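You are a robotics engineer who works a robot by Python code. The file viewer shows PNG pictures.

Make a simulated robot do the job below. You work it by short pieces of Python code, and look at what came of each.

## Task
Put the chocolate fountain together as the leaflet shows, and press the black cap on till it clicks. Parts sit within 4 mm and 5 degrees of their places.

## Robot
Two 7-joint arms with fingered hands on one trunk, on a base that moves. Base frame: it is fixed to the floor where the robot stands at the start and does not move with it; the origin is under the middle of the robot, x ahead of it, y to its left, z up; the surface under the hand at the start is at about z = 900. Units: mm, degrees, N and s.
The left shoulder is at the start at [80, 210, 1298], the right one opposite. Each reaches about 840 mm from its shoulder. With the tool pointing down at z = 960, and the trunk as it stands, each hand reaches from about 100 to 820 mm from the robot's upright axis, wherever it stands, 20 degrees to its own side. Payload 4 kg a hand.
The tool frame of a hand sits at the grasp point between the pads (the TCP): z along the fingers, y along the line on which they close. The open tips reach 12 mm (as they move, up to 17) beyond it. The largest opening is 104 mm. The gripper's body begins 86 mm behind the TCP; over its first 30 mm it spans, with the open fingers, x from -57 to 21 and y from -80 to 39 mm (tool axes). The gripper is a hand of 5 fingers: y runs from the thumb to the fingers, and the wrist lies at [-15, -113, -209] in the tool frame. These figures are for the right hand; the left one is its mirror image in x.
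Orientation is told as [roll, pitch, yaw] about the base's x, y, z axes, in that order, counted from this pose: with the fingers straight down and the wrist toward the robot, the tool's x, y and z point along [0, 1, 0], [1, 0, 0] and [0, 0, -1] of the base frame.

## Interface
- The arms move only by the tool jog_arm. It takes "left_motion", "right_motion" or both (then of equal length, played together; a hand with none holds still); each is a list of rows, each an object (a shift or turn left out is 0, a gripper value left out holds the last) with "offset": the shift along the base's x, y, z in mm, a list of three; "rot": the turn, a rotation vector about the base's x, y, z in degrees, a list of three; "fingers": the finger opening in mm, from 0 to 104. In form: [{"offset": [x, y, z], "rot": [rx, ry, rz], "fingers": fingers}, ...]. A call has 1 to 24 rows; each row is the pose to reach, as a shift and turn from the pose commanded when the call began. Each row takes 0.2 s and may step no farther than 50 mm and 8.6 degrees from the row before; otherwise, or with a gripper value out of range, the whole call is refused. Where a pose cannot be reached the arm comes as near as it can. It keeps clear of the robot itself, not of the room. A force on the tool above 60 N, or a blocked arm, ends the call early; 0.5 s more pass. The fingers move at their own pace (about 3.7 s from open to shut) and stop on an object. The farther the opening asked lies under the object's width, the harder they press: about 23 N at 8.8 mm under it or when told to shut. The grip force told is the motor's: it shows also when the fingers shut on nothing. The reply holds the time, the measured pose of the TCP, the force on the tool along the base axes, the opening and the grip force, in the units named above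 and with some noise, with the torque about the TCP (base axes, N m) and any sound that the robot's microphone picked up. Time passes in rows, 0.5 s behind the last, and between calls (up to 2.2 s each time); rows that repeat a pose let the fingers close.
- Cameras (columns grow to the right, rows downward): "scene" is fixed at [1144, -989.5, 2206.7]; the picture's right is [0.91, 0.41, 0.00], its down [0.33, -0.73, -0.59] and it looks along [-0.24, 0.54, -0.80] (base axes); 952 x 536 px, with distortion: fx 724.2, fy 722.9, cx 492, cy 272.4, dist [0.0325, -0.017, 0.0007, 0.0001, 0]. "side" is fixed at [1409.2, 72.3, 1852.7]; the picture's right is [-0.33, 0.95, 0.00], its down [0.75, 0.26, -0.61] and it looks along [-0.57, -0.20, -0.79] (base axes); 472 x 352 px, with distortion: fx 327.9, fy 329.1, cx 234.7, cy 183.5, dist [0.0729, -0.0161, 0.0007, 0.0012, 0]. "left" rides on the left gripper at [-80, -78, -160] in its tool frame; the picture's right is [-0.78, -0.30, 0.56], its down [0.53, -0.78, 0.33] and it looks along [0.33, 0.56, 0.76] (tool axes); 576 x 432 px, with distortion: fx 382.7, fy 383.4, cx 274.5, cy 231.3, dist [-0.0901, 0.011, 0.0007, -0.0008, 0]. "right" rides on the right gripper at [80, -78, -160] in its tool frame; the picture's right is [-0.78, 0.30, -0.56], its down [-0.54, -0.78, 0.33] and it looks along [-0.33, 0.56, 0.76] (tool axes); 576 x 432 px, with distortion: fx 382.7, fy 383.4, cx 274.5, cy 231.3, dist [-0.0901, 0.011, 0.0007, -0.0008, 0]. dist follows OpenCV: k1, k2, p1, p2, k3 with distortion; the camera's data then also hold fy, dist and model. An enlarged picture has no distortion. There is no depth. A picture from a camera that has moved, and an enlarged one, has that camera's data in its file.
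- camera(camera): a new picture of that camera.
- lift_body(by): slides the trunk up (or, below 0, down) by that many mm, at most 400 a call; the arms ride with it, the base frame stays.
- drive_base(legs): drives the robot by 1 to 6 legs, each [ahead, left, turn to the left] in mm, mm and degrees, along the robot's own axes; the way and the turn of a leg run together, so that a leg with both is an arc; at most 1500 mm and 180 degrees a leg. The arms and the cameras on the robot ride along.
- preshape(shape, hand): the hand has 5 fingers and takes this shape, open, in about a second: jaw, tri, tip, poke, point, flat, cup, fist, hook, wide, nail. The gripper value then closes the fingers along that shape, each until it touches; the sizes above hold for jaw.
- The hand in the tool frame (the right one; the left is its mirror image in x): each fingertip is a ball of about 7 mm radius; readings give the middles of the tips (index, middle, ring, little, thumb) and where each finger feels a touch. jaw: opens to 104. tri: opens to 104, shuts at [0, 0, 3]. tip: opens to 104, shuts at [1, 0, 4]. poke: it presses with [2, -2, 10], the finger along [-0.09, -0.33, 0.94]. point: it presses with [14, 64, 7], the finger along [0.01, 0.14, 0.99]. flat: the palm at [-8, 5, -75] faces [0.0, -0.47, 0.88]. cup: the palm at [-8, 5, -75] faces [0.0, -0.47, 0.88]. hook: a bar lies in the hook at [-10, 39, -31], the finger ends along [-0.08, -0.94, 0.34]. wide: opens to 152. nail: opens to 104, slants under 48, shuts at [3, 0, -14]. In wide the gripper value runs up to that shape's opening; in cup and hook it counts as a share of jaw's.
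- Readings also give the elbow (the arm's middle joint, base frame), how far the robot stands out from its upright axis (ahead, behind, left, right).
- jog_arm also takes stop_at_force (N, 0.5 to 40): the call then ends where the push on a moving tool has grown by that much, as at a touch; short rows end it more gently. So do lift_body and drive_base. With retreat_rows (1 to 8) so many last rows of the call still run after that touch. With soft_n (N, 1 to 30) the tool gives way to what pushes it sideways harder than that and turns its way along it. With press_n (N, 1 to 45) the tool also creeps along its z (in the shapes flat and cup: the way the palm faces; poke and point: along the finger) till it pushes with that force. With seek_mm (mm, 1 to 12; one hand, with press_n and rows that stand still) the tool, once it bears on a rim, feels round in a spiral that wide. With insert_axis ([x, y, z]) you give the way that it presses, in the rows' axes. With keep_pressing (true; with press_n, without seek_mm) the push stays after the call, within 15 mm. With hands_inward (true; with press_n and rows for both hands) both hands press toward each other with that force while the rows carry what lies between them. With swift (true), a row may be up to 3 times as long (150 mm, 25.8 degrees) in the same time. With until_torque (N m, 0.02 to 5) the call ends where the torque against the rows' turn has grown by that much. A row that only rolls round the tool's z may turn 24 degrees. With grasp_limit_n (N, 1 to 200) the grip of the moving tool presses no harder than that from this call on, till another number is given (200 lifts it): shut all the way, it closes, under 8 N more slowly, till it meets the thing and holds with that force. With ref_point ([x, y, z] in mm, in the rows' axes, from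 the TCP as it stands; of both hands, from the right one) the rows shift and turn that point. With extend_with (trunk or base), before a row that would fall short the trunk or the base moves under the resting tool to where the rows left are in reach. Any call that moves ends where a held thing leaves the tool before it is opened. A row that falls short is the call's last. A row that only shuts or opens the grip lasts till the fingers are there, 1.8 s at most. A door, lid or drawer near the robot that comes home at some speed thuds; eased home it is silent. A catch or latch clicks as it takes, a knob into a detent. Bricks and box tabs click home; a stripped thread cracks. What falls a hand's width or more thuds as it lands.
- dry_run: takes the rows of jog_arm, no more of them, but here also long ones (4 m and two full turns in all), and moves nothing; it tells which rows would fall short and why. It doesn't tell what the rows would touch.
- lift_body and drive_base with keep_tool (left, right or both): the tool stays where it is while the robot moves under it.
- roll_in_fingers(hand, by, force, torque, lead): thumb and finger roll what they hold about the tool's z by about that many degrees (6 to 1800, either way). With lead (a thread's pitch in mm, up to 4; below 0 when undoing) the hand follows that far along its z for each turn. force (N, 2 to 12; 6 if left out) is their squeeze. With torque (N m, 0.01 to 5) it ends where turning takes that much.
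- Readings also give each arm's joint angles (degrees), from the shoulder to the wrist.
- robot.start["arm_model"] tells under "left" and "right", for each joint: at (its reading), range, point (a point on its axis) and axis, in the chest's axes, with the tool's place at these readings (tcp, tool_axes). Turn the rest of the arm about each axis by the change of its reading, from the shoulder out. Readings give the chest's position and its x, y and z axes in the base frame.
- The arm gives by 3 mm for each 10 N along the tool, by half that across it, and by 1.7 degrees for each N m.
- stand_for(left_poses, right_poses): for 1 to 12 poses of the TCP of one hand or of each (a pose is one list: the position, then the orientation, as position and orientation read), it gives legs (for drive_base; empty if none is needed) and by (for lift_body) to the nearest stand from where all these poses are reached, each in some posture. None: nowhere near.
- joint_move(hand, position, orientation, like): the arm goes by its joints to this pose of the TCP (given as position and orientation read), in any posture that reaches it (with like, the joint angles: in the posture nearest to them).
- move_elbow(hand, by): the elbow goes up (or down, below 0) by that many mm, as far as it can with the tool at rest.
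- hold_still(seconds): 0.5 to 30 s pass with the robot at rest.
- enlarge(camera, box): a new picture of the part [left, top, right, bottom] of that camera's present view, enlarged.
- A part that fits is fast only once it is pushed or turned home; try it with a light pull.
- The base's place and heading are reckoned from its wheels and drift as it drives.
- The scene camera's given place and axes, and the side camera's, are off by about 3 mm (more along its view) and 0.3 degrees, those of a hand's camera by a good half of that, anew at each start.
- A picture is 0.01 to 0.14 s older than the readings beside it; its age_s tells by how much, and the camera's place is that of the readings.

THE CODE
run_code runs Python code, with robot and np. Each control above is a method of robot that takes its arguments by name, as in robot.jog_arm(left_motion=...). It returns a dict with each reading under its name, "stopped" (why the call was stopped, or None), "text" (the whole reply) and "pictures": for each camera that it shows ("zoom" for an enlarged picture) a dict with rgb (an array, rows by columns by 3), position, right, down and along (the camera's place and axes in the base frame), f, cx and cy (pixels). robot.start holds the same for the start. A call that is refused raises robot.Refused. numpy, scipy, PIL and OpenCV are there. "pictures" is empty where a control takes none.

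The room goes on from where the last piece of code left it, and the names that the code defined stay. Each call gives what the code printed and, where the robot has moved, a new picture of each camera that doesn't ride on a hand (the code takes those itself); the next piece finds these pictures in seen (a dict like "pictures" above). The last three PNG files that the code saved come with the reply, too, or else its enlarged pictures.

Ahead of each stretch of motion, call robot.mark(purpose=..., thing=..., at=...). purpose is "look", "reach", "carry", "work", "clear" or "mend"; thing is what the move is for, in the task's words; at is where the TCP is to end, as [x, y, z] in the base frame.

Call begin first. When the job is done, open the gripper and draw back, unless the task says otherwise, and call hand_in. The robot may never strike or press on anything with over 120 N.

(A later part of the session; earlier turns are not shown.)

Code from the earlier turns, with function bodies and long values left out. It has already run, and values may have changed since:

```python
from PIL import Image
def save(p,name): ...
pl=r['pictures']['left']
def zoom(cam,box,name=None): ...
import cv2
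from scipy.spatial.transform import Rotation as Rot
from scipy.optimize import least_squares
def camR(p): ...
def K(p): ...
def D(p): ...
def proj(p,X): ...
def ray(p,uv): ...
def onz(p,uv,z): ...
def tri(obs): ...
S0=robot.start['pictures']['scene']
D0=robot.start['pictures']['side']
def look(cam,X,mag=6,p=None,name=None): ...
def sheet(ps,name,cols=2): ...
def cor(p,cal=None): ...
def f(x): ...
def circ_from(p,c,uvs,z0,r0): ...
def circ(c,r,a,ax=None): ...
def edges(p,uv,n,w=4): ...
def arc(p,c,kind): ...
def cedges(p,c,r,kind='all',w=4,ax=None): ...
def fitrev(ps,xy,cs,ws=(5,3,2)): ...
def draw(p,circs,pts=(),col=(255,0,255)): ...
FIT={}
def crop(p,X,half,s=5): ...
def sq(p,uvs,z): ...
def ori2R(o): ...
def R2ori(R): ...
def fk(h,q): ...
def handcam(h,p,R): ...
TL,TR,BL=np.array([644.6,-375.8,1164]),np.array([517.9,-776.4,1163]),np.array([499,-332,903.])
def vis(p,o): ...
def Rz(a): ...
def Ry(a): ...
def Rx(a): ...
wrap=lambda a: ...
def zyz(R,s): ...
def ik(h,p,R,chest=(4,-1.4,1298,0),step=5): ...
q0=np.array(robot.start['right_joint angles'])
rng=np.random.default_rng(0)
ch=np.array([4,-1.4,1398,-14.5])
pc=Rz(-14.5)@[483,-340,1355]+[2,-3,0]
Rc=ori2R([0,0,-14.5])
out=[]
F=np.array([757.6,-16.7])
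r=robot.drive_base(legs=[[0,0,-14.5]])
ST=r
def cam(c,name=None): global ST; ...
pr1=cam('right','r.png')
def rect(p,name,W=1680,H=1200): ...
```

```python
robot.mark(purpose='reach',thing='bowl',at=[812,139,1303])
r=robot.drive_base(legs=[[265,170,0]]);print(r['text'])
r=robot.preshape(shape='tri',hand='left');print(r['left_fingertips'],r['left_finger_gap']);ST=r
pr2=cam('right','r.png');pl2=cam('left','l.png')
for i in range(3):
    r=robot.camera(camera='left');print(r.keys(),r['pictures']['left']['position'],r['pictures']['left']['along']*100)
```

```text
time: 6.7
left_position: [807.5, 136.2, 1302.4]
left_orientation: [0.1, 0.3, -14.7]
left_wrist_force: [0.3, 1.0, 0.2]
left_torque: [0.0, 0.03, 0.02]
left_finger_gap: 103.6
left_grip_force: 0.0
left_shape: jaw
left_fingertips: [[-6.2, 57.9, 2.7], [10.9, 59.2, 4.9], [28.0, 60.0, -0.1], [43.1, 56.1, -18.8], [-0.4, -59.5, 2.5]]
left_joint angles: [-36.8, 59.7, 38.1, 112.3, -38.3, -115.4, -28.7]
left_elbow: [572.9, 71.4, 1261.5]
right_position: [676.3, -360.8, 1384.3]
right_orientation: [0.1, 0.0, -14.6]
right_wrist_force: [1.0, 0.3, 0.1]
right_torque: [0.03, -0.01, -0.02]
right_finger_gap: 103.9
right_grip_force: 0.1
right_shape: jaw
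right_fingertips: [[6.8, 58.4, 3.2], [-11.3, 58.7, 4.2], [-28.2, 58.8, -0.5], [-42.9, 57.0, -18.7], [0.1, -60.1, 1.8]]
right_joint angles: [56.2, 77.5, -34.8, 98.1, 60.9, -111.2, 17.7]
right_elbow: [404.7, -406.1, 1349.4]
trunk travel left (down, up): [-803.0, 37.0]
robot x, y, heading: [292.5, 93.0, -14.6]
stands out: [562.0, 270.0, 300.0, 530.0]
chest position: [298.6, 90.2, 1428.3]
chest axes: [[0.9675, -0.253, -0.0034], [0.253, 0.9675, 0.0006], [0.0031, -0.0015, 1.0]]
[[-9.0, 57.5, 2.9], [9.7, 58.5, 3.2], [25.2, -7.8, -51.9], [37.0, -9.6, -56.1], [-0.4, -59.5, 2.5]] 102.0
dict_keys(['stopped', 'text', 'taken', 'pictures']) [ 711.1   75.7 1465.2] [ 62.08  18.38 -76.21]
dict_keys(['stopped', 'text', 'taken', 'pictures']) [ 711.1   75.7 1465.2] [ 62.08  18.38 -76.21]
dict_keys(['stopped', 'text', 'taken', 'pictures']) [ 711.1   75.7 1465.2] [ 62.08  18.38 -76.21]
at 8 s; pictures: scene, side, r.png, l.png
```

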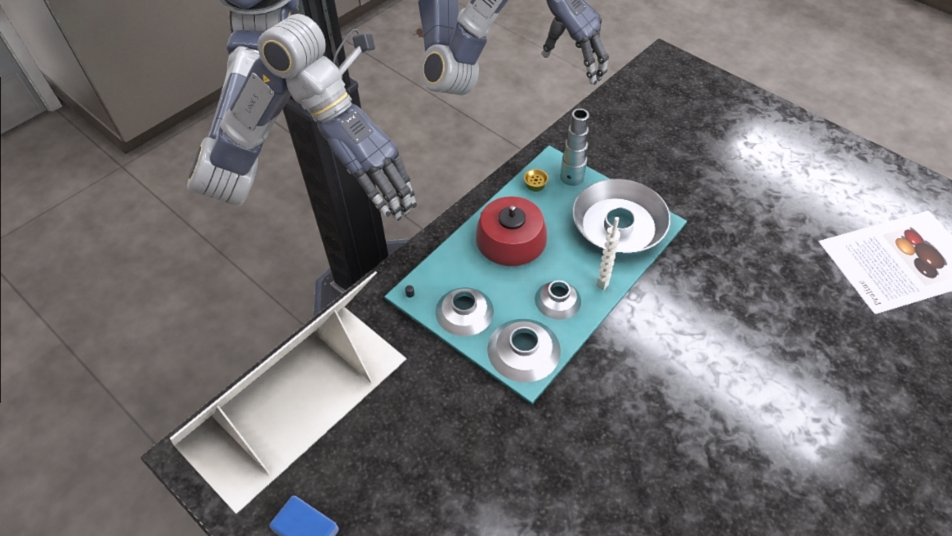

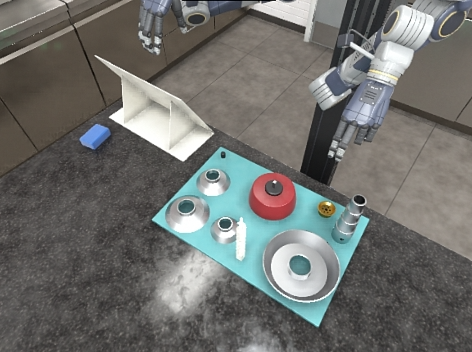

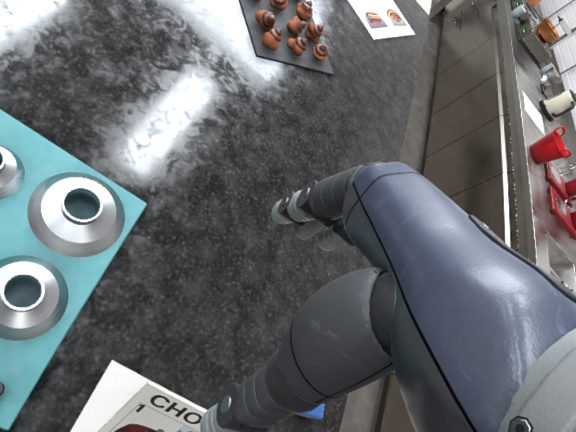

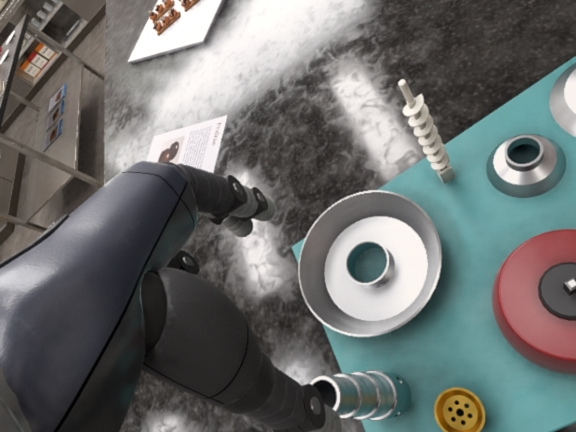

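```python
print(ST['text'])
MOD={'tower':[(201,14.8,'all'),(200,19.1,'near'),(157.9,22.7,'near'),(111.7,26.2,'near'),(63.2,29.6,'near'),(0,29.6,'near')],
'crown':[(24.3,29.1,'all'),(24.3,26,'all'),(16.3,4.6,'all')],
'mid':[(40.1,23.1,'all'),(40.1,26.6,'all'),(25,26.6,'near'),(17,47.3,'near'),(0,62,'near')],
'big':[(40.1,26.6,'all'),(40.1,30.1,'all'),(25,30.1,'near'),(17,56.8,'near'),(0,75,'near')],
'small':[(40.1,19.6,'all'),(40.1,23.1,'all'),(25,23.1,'near'),(17,38.5,'near'),(0,50,'near')],
'bowl':[(30.1,32.1,'all'),(3,82.9,'far')],
'base':[(82.6,27.1,'near'),(79.7,30.05,'near'),(70.5,30.0,'near')]}
POS={k:np.r_[FIT[k][0],911.] for k in MOD}
def moved(p,x,c):
    q=dict(p);R=Rot.from_rotvec(np.radians(x[3:])).as_matrix();q['position']=R@(p['position']-c)+c+x[:3]
    for k in('right','down','along'): q[k]=R@p[k]
    return q
def register(h,p,keys,c,x0=None,ws=(16,8,4,2),srot=.3,name=None):
    zs=[]
    for k in keys:
        ce=POS[k]+[0,0,np.mean([m[0] for m in MOD[k]])];ext=max(max(m[1] for m in MOD[k]),np.ptp([m[0] for m in MOD[k]])/2)+15
        zs.append(look(h,ce,float(np.clip(np.linalg.norm(ce-p['position'])/ext*216/383,1.2,6)),p))
        edges(zs[-1],np.zeros((1,2)),np.ones((1,2)))
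    x=np.zeros(6) if x0 is None else np.array(x0,float);c=np.array(c,float)
    for w in ws:
        E=[(q,POS[k]+[0,0,m[0]],m[1],cedges(moved(q,x,c),POS[k]+[0,0,m[0]],m[1],m[2],w)) for q,k in zip(zs,keys) for m in MOD[k]]
        def g(x): return np.concatenate([((proj(cor(moved(q,x,c)),circ(cc,r,a))-e)*n).sum(1) for q,cc,r,(a,e,n) in E if len(a)]+[np.tile(x[3:]/srot*.3,30)])
        s=least_squares(g,x,loss='cauchy',f_scale=max(.7,w/4));x=s.x
    if name: sheet([draw(moved(q,x,c),[(POS[k]+[0,0,m[0]],m[1]) for m in MOD[k]]) for q,k in zip(zs,keys)],name,3)
    return x,np.median(np.abs(s.fun))
print(register('left',pl2,['bowl','small','crown','base','tower'],[800,0,950],name='a.png'))
print(register('right',pr2,['big','mid','small'],[800,0,950],name='b.png'))
```

```text
time: 7.6
left_position: [806.7, 135.6, 1303.4]
left_orientation: [0.1, 0.2, -14.7]
left_wrist_force: [-0.4, 0.4, -0.7]
left_torque: [-0.01, -0.02, 0.0]
left_finger_gap: 102.0
left_grip_force: 0.1
left_shape: tri
left_fingertips: [[-9.0, 57.5, 2.9], [9.7, 58.5, 3.2], [25.2, -7.8, -51.9], [37.0, -9.6, -56.1], [-0.4, -59.5, 2.5]]
left_joint angles: [-36.9, 59.7, 38.0, 112.3, -38.3, -115.4, -28.6]
left_elbow: [572.9, 71.4, 1261.5]
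right_position: [676.3, -361.0, 1385.3]
right_orientation: [0.1, 0.0, -14.7]
right_wrist_force: [0.3, -0.2, 1.0]
right_torque: [0.03, -0.01, -0.02]
right_finger_gap: 103.9
right_grip_force: 0.2
right_shape: jaw
right_fingertips: [[6.8, 58.4, 3.2], [-11.3, 58.7, 4.2], [-28.2, 58.8, -0.5], [-42.9, 57.0, -18.7], [0.1, -60.1, 1.8]]
right_joint angles: [56.2, 77.5, -34.8, 98.1, 60.9, -111.2, 17.7]
right_elbow: [404.7, -406.1, 1349.4]
trunk travel left (down, up): [-803.0, 37.0]
robot x, y, heading: [292.5, 93.0, -14.6]
stands out: [561.0, 270.0, 299.0, 531.0]
chest position: [296.9, 90.8, 1427.1]
chest axes: [[0.9674, -0.2532, -0.0024], [0.2532, 0.9674, 0.0013], [0.002, -0.0019, 1.0]]
(array([ 1.19,  2.43, -1.53,  0.09, -0.14, -0.25]), np.float64(0.25245173607271437))
(array([ 0.15, -1.32, -0.04,  0.01, -0.13, -0.04]), np.float64(0.04316171153502459))
at 8 s; pictures: a.png, b.png
```

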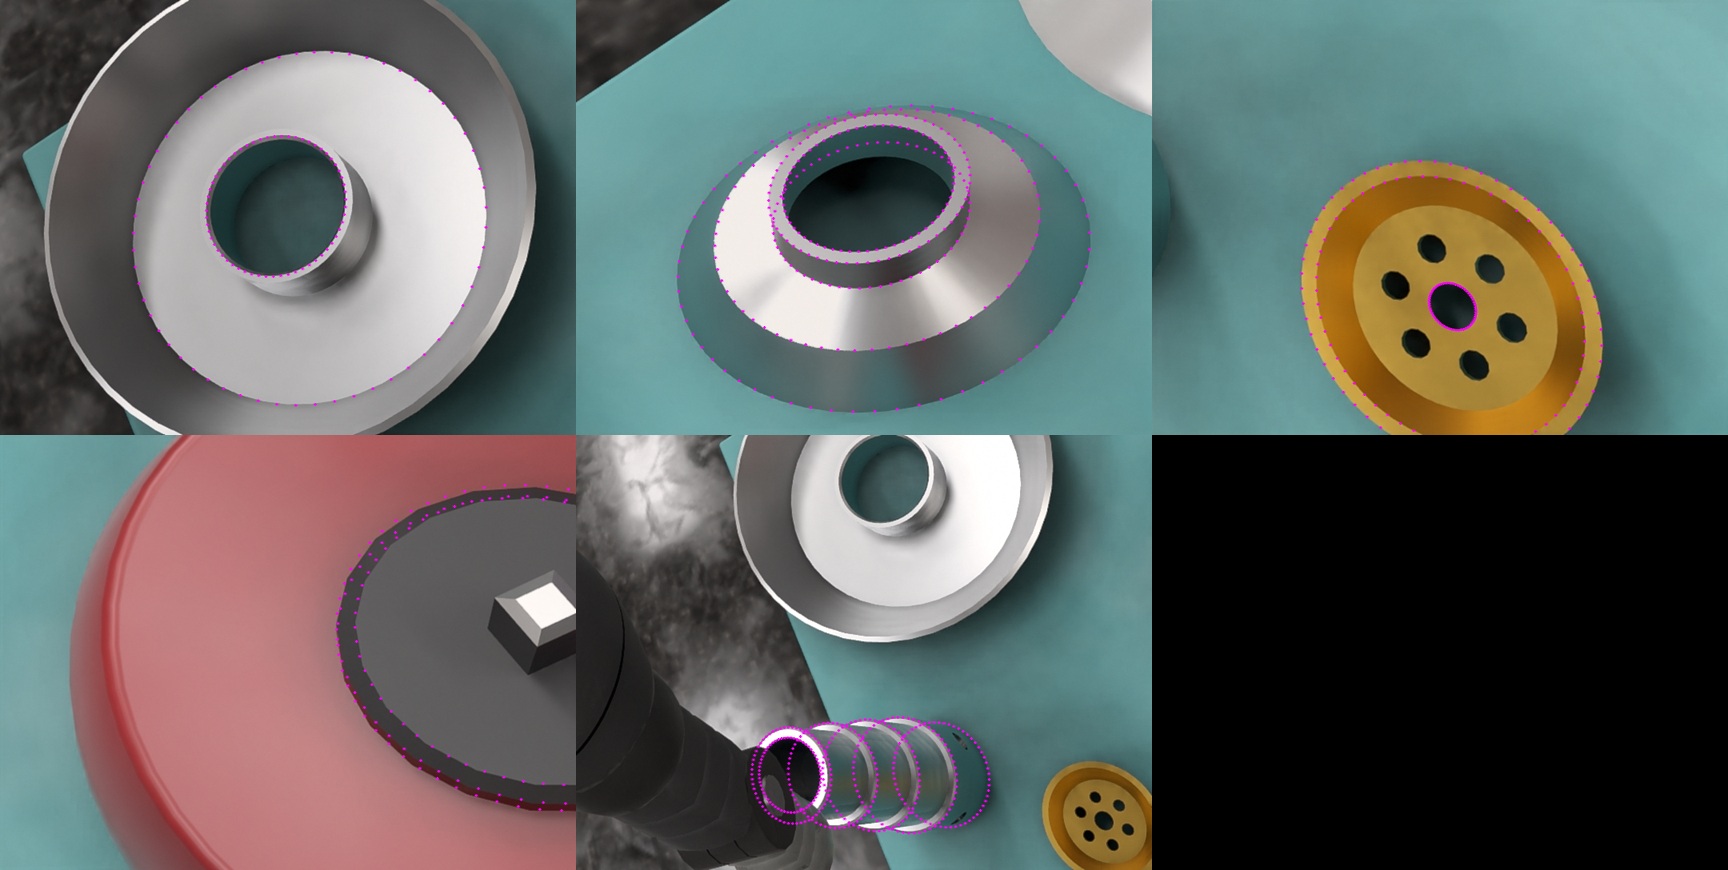

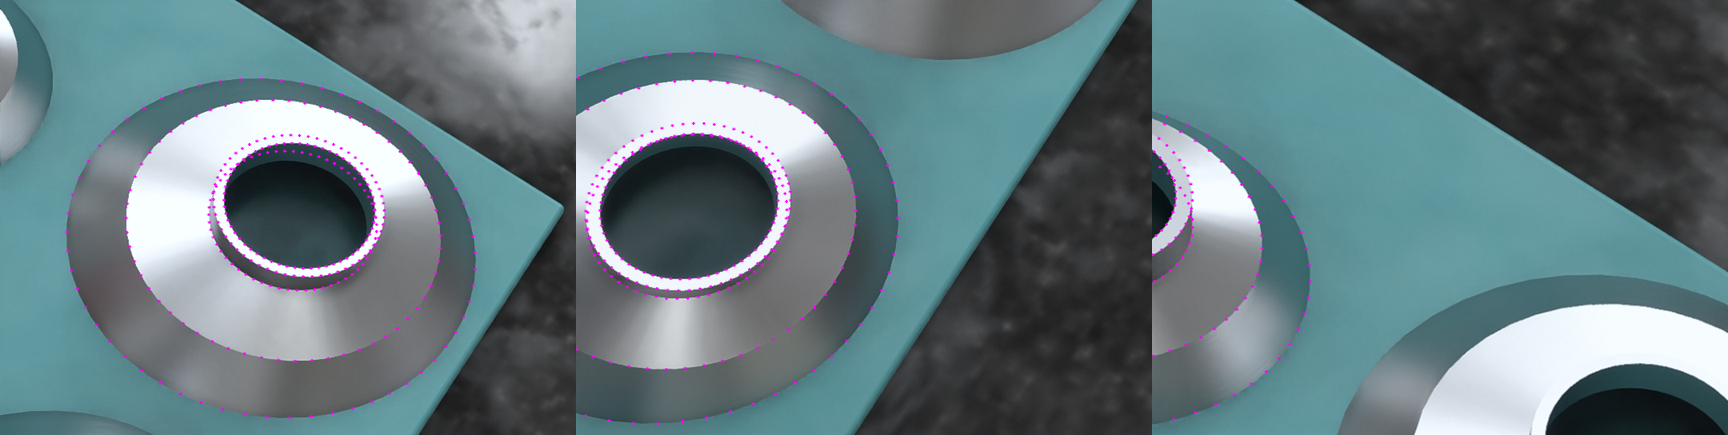

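```python
from scipy.spatial.transform import Slerp
CMD={'left':[np.array([807.,135.8,1303.]),ori2R([0.1,0.2,-14.7])],'right':[np.array([676.3,-360.9,1384.8]),ori2R([0.1,0,-14.65])]}
def mkpath(h,wps,v=42,w=7.5,blend=40,n=None,ease=True):
    P=[CMD[h][0]];Rs=[CMD[h][1]]
    for p,o in wps:
        P.append(np.array(p,float));Rs.append(Rs[-1] if o is None else (ori2R(o) if np.ndim(o)==1 else o))
    P=np.array(P);RR=Rot.from_matrix(np.array(Rs))
    L=np.maximum(np.maximum(np.linalg.norm(np.diff(P,axis=0),axis=1),np.degrees((RR[1:]*RR[:-1].inv()).magnitude())*v/w),1e-6)
    S=np.r_[0,np.cumsum(L)];V=np.c_[P-P[0],np.degrees((RR*RR[0].inv()).as_rotvec())]
    lin=lambda s:np.array([np.interp(s,S,V[:,j]) for j in range(6)])
    def at(s):
        for i in range(1,len(S)-1):
            b=min(blend,L[i-1]/2,L[i]/2)
            if abs(s-S[i])<b:
                t=(s-S[i]+b)/(2*b);return (1-t)**2*lin(S[i]-b)+2*t*(1-t)*V[i]+t*t*lin(S[i]+b)
        return lin(s)
    if n is None: n=int(np.ceil(S[-1]/v+(1 if ease and S[-1]>v else 0)))
    wt=np.ones(n)
    if ease and n>=3: wt[0]=wt[-1]=.5
    return [at(s) for s in np.cumsum(wt)/wt.sum()*S[-1]],P[-1],Rs[-1]
def rows_of(path,fingers=None):
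    R=[{'offset':[float(a) for a in x[:3]],'rot':[float(a) for a in x[3:]]} for x in path]
    if fingers is not None:
        for r in R: r['fingers']=float(fingers)
    return R
def show(r,h):
    print('stopped:',r['stopped'],'| t',r.get('time'))
    print({k[len(h)+1:]:r[k] for k in r if k.startswith(h+'_') and k not in(h+'_shape',)},'chest',r.get('chest position'))
    for l in r['text'].split('\n'):
        if not l.startswith(('left_','right_','time','trunk travel','robot x','stands','chest')): print('  *',l)
LOG=[]
def go(h,wps,fingers=None,dry=False,v=42,w=7.5,blend=40,n=None,ease=True,hold=0,**kw):
    global ST
    path,p,R=mkpath(h,wps,v,w,blend,n,ease);rows=rows_of(path+[path[-1]]*hold,fingers)
    if dry: print(len(rows),robot.dry_run(**{h+'_motion':rows})['text']);return
    r=robot.jog_arm(**{h+'_motion':rows},**kw);ST=r;show(r,h)
    if r['stopped'] or any(k in kw for k in('press_n','soft_n')): CMD[h]=[np.array(r[h+'_position']),R if np.allclose(R,CMD[h][1]) and 'soft_n' not in kw else ori2R(r[h+'_orientation'])]
    else: CMD[h]=[p,R];print('read-cmd',np.array(r[h+'_position'])-p)
    LOG.append((h,p,R,{k:v for k,v in r.items() if k!='pictures'}));return r
def grip(h,f,**kw):
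    global ST
    r=robot.jog_arm(**{h+'_motion':[{'fingers':float(f)}]},**kw);ST=r;show(r,h);return r
B=POS['bowl'][:2]-[0.7,1.0]
go('left',[((*B,1060),(0,0,25)),((*B,934),None)],fingers=92,dry=True)
zz=look('scene',(800,140,1350),5,S0,'a.png');zz2=look('scene',(660,-360,1450),3.5,S0,'b.png')
```

```text
11 every row is in reach
left fingertips at the last pose, as now bent (base frame): [[1024.0, 139.0, 931.0], [1018.0, 156.0, 930.0], [950.0, 142.0, 986.0], [944.0, 153.0, 990.0], [915.0, 98.0, 932.0]]
at 8 s; pictures: scene, side, a.png, b.png
```

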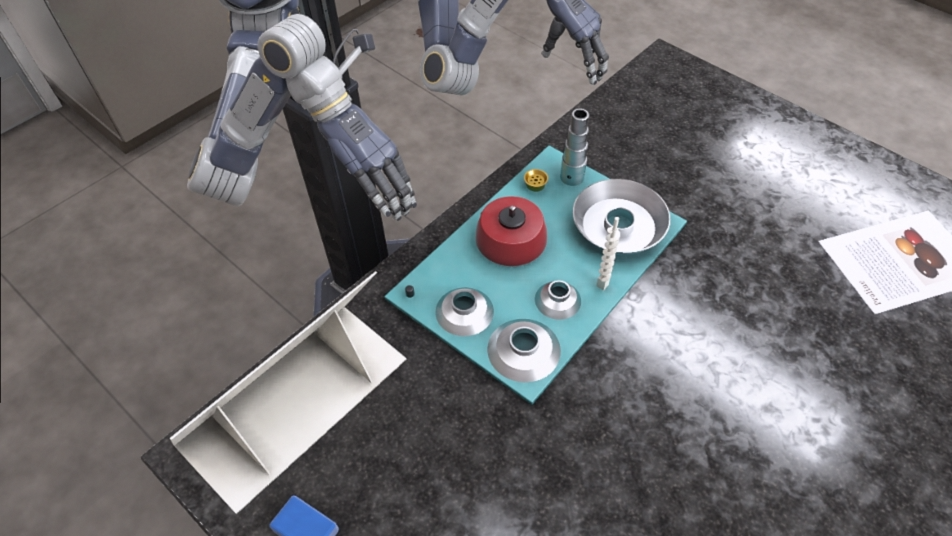

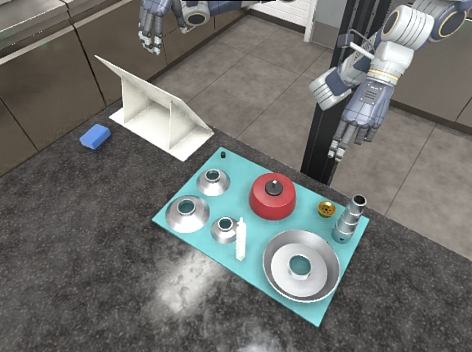

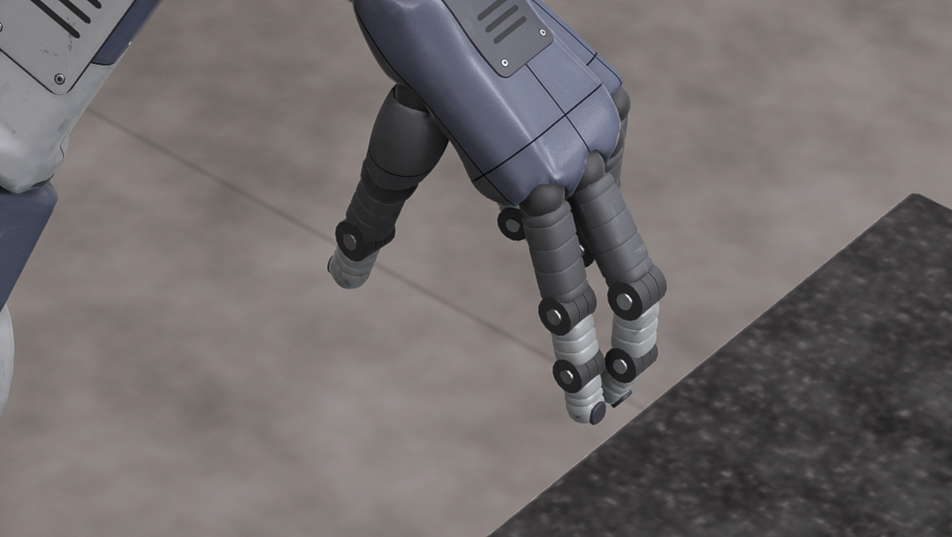

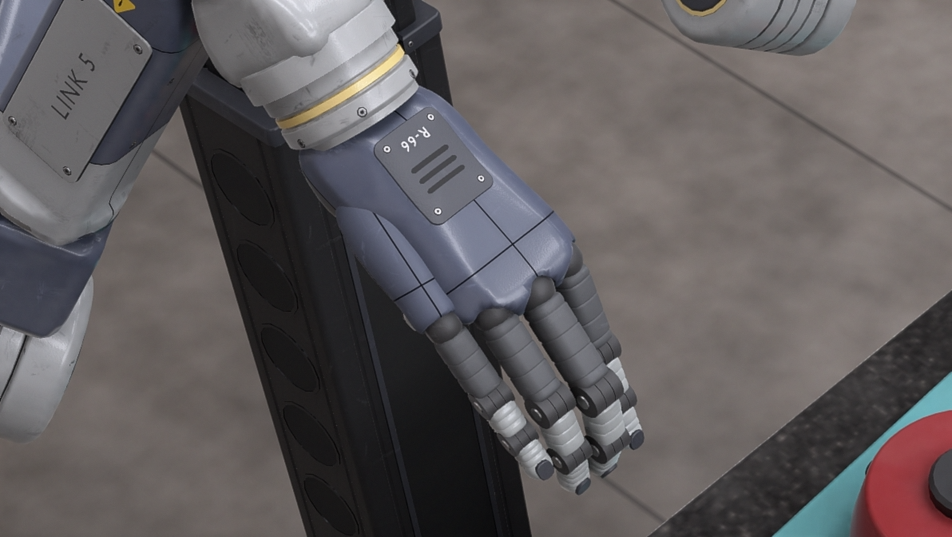

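```python
robot.mark(purpose='reach',thing='bowl',at=[*B,934])
go('left',[((*B,1080),(0,0,25)),((*B,1000),None)],fingers=92)
p=cam('left','l.png');print(register('left',p,['bowl'],[*B,930],name='a.png',srot=.1))
def handeye(h,p,r):
    R=ori2R(r[h+'_orientation']);return R.T@(p['position']-r[h+'_position']),camR(p)@R
print(handeye('left',p,ST),handeye('left',pl,robot.start))
```

```text
stopped: None | t 10.8
{'position': [969.3, 121.7, 999.6], 'orientation': [0.0, -0.2, 25.2], 'wrist_force': [0.4, 0.2, -0.5], 'torque': [0.01, 0.0, 0.01], 'finger_gap': 90.6, 'grip_force': 0.0, 'fingertips': [[-9.2, 52.8, 3.4], [8.4, 53.1, 4.1], [24.9, -7.7, -54.5], [37.2, -8.1, -62.4], [0.5, -54.4, 3.3]], 'joint angles': [-30.5, 44.9, 48.5, 53.4, -55.2, -57.0, 40.8], 'elbow': [554.2, 121.5, 1206.2]} chest [297.5, 91.1, 1427.6]
  * left joints allow a turn about the tool's z of: [110.0, -40.0]
read-cmd [ 0.1   0.32 -0.4 ]
(array([ 2.67, -1.09, -3.78, -0.02,  0.01, -0.  ]), np.float64(0.043281518917605274))
(array([ -78.36,  -77.64, -162.37]), array([[-0.78, -0.29,  0.56],
       [ 0.53, -0.78,  0.33],
       [ 0.33,  0.56,  0.76]])) (array([ -79.02,  -78.48, -161.1 ]), array([[-0.78, -0.3 ,  0.56],
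       [ 0.53, -0.78,  0.33],
       [ 0.33,  0.56,  0.76]]))
at 11 s; pictures: scene, side, l.png, a.png
```

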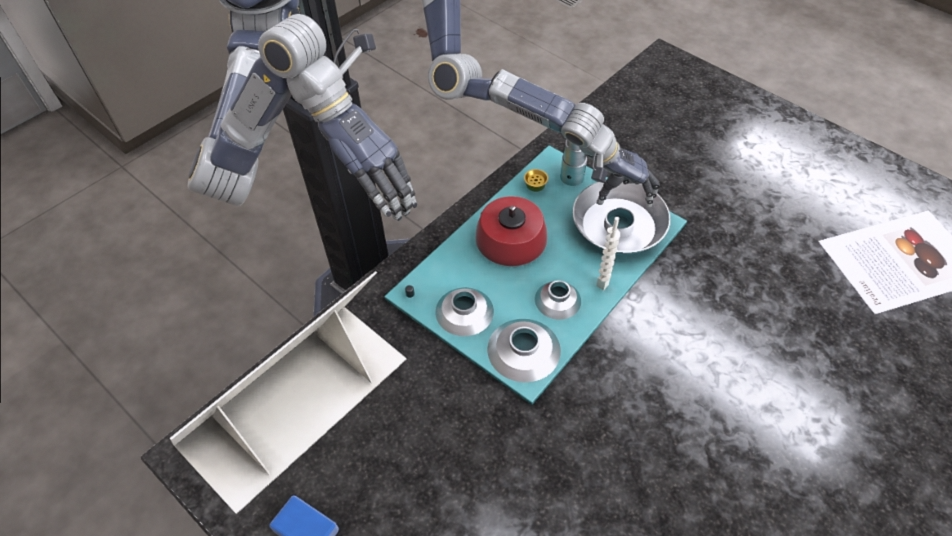

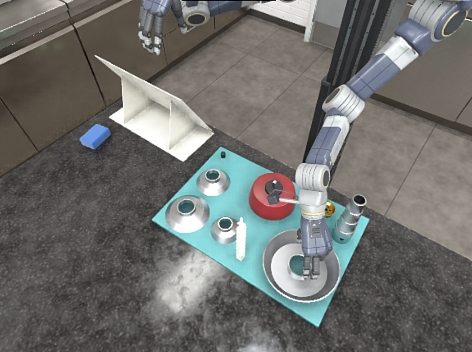

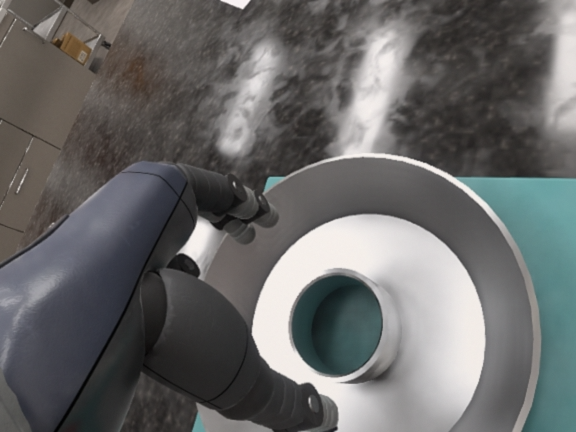

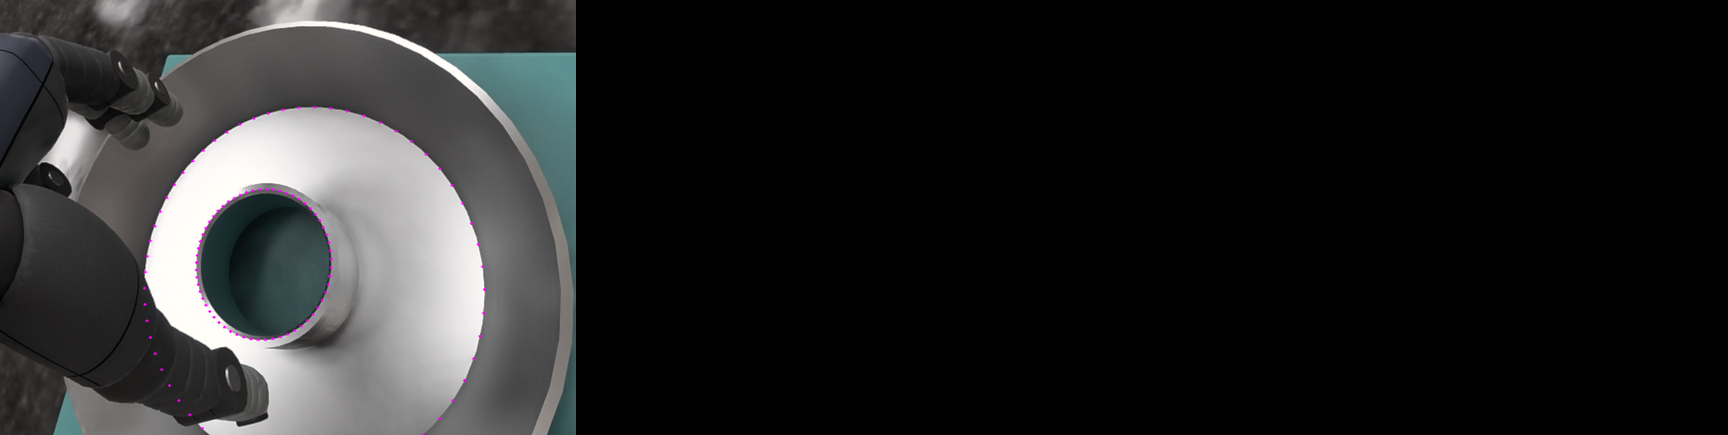

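```python
def tips(h,r): return np.array(r[h+'_fingertips'])@ori2R(r[h+'_orientation']).T+r[h+'_position']
def balls(p,T,r=7): return [(t,r,(p['position']-t)/np.linalg.norm(p['position']-t)) for t in T]
def tipview(h,name='a.png',off=0):
    T=tips(h,ST)+off;c=np.array(ST[h+'_position']);p=cam(h)
    ps=[crop(look('scene',c,6,S0),c,240,2),crop(look('side',c,6,D0),c,160,3)]
    hs=[look(h,T[0],4,p),look(h,T[4],4,p)]
    sheet([draw(q,balls(q,T[[0,1,4]])) for q in ps],name)
    sheet([draw(q,balls(q,T[[0,1,4]]-off)) for q in hs],'h_'+name)
tipview('left')
```

```text
at 11 s; pictures: a.png, h_a.png
```

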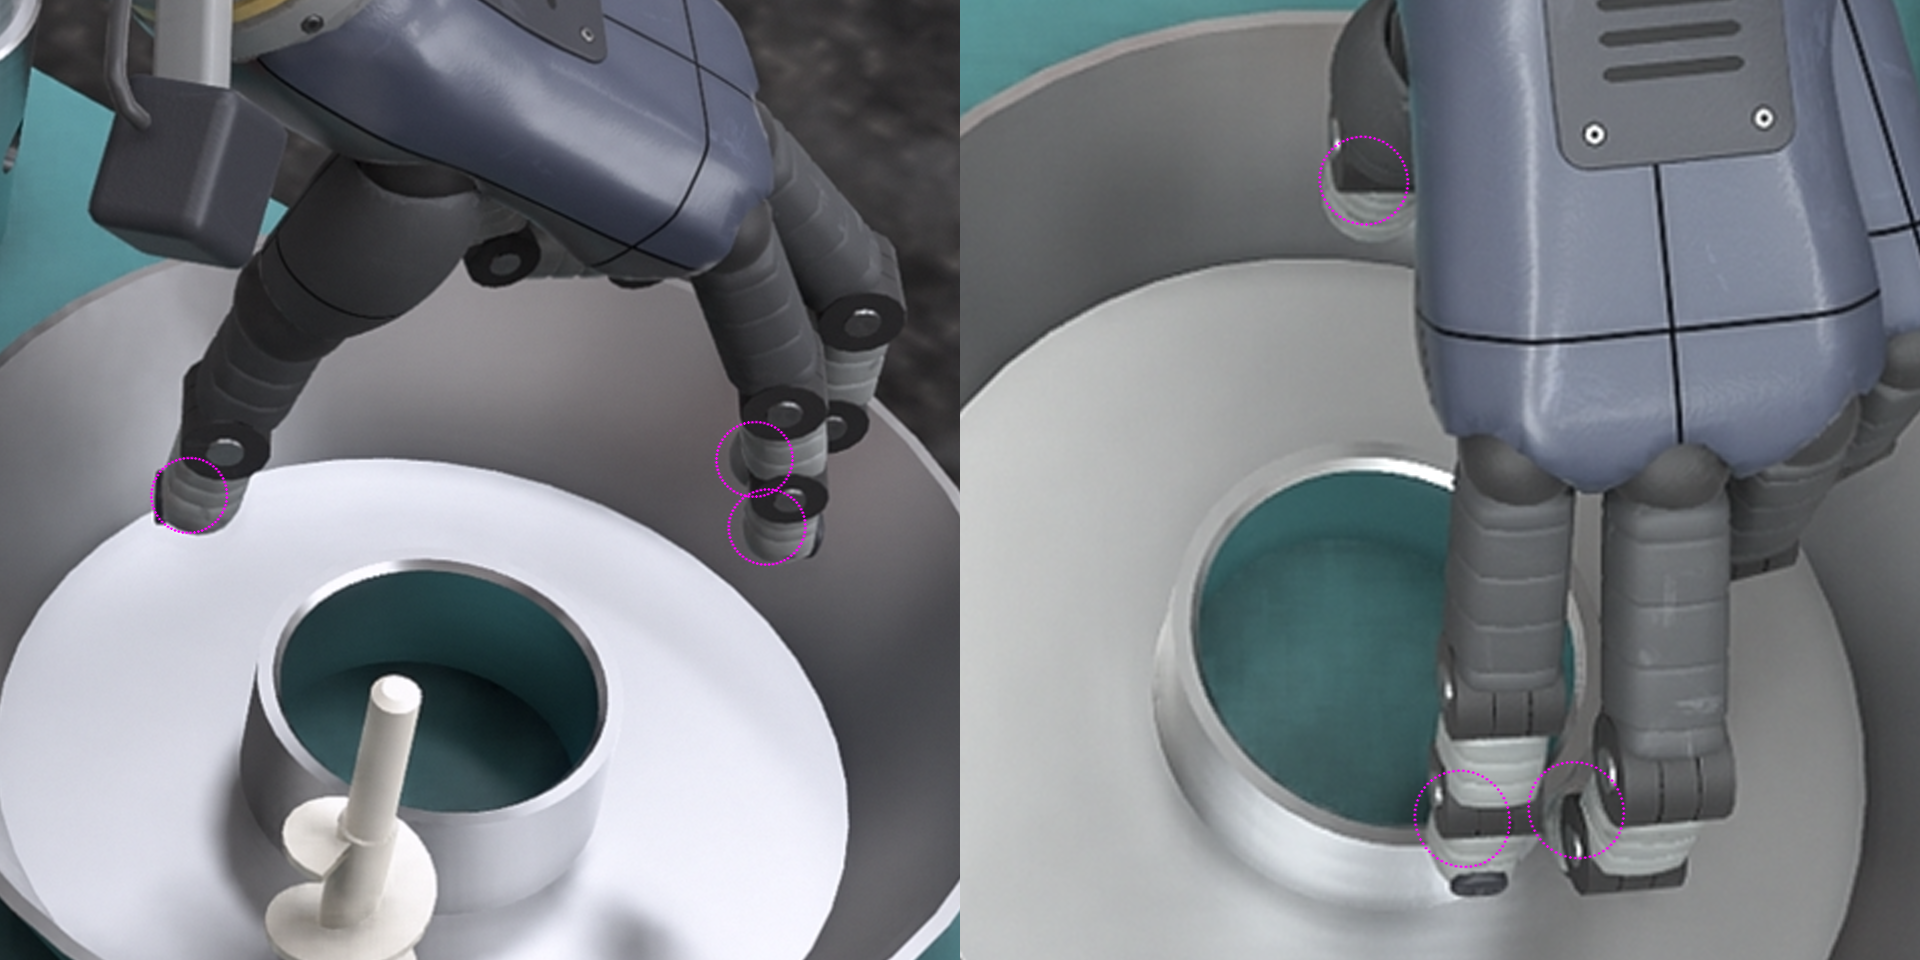

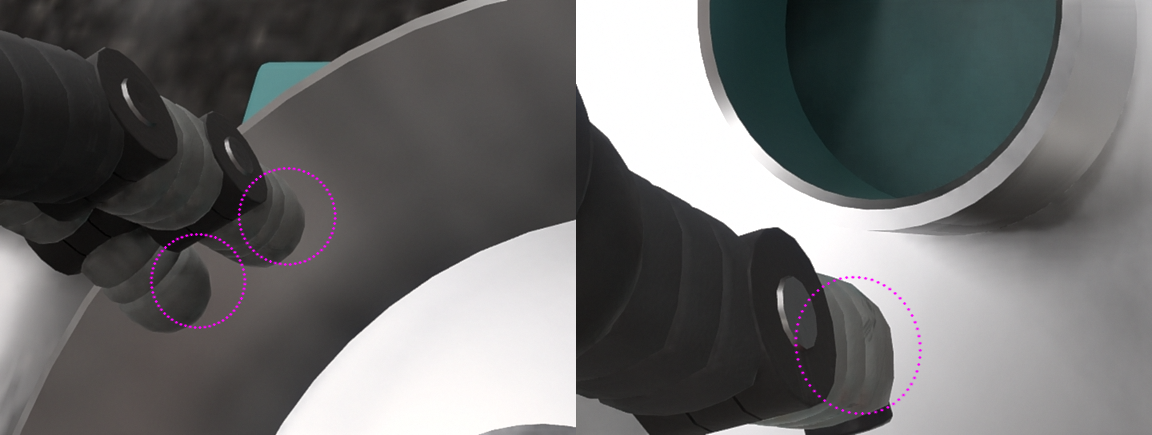

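```python
OFF={'left':np.array([2.2,1.0,-1.]),'right':np.array([1.,-0.5,0])}
go('left',[(np.r_[POS['bowl'][:2],931]-OFF['left'],None)],v=28)
grip('left',58)
p=cam('left','l.png')
a=look('scene',POS['bowl']+[0,0,30],6,S0);b=look('side',POS['bowl']+[0,0,30],4.5,D0)
sheet([draw(q,[(POS['bowl']+[0,0,m[0]],m[1]) for m in MOD['bowl']]) for q in(a,b)],'a.png')
```

```text
stopped: None | t 12.0
{'position': [966.5, 122.1, 932.0], 'orientation': [0.0, -0.3, 25.2], 'wrist_force': [-0.2, -0.6, -0.2], 'torque': [0.0, -0.02, 0.0], 'finger_gap': 90.6, 'grip_force': 0.1, 'fingertips': [[-9.2, 52.8, 3.4], [8.4, 53.1, 4.1], [24.9, -7.7, -54.5], [37.2, -8.1, -62.4], [0.5, -54.4, 3.3]], 'joint angles': [-26.1, 42.8, 46.2, 41.1, -59.2, -48.1, 50.8], 'elbow': [564.0, 140.4, 1196.7]} chest [297.5, 91.1, 1427.6]
  * left joints allow a turn about the tool's z of: [100.0, -30.0]
read-cmd [-1.2   0.72  0.  ]
stopped: None | t 13.5
{'position': [966.7, 121.9, 932.5], 'orientation': [-0.1, -0.3, 25.2], 'wrist_force': [-0.4, -0.3, -0.1], 'mean force': [-0.62, 0.15, -0.18], 'torque': [0.03, 0.01, -0.01], 'finger_gap': 51.5, 'grip_force': 0.1, 'fingertips': [[-8.0, 34.4, 4.9], [9.0, 34.5, 4.7], [25.5, -6.8, -56.8], [35.7, -8.0, -62.8], [-0.9, -32.8, 3.6]], 'joint angles': [-26.1, 42.8, 46.2, 41.2, -59.2, -48.1, 50.7], 'elbow': [564.0, 140.4, 1196.7]} chest [297.4, 91.1, 1427.6]
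  * left joints allow a turn about the tool's z of: [100.0, -30.0]
at 14 s; pictures: scene, side, l.png, a.png
```

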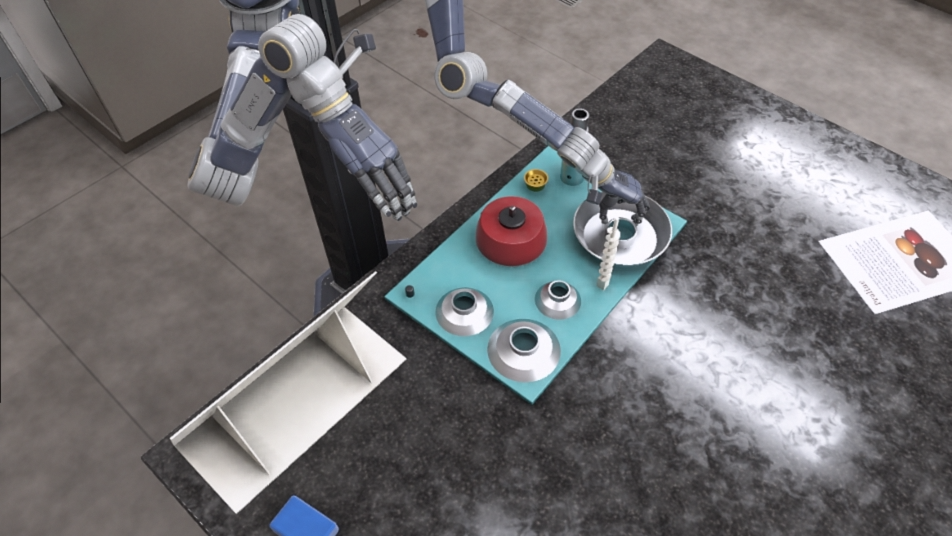

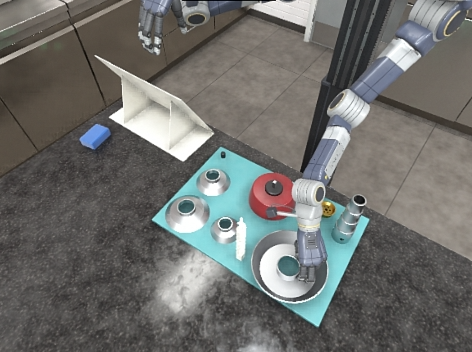

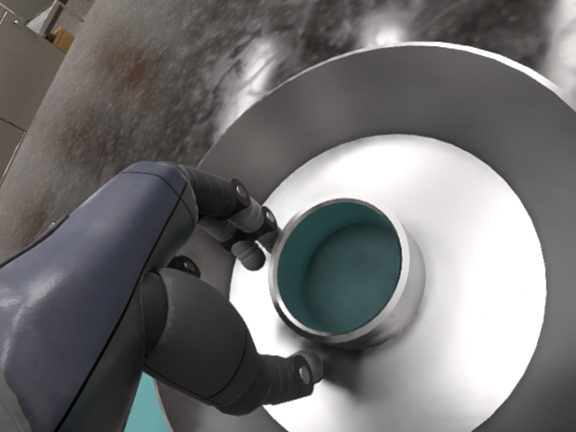

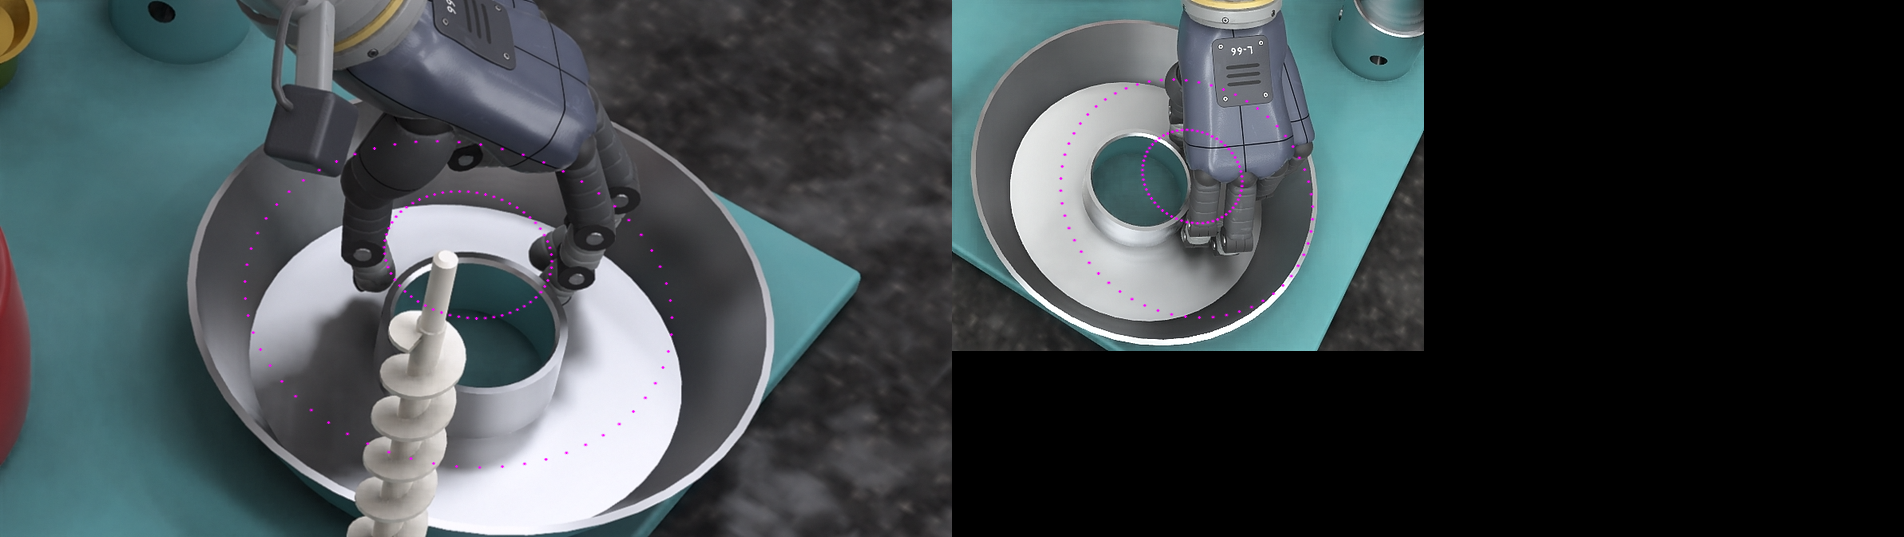

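```python
def axis_of(x): 
    a=np.array([np.tan(np.radians(x[3])),np.tan(np.radians(x[4])),1]);return a/np.linalg.norm(a)
def fitobj(ps,mod,x0,ws=(12,6,3,2),st=None,sz=None,name=None,cols=2):
    x=np.r_[x0,0,0][:5].astype(float);xi=x.copy()
    for w in ws:
        ax=axis_of(x);E=[(cor(p),m,cedges(p,x[:3]+ax*m[0],m[1],m[2],w,ax)) for p in ps for m in mod]
        def g(x):
            ax=axis_of(x);r=[((proj(q,circ(x[:3]+ax*m[0],m[1],a,ax))-e)*n).sum(1) for q,m,(a,e,n) in E if len(a)]
            if st: r.append(np.tile((x[3:]-xi[3:])/st*.3,60))
            if sz: r.append(np.tile((x[2:3]-xi[2])/sz*.3,60))
            return np.concatenate(r)
        s=least_squares(g,x,loss='cauchy',f_scale=max(.7,w/4));x=s.x
    ax=axis_of(x)
    if name: sheet([draw(p,[(x[:3]+ax*m[0],m[1],ax) for m in mod]) for p in ps],name,cols)
    return x,round(float(np.median(np.abs(s.fun))),2)
c0=onz(cor(a),[(477,322)],941);print(c0)
fb=fitrev([a,b],c0[:2],[(941.1,32.1,'all'),(914,82.9,'far'),(956,110,'near')],(6,3,2));print(fb)
POS['bowl']=np.r_[fb[0],911]
print(register('left',p,['bowl'],POS['bowl'],x0=[2.7,-1,-3.5,0,0,0],name='b.png',srot=.1),handeye('left',p,ST)[0])
tipview('left',off=OFF['left'])
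```

```text
[983.91  91.26 941.  ]
(array([983.03,  91.06]), array([[941.23,  32.16],
       [914.06,  82.9 ],
       [952.95, 110.31]]), np.float64(0.05598250245508536))
(array([ 2.61, -1.34, -2.32,  0.  , -0.01,  0.  ]), np.float64(0.027407045299860412)) [ -78.01  -77.06 -161.47]
at 14 s; pictures: b.png, a.png, h_a.png
```

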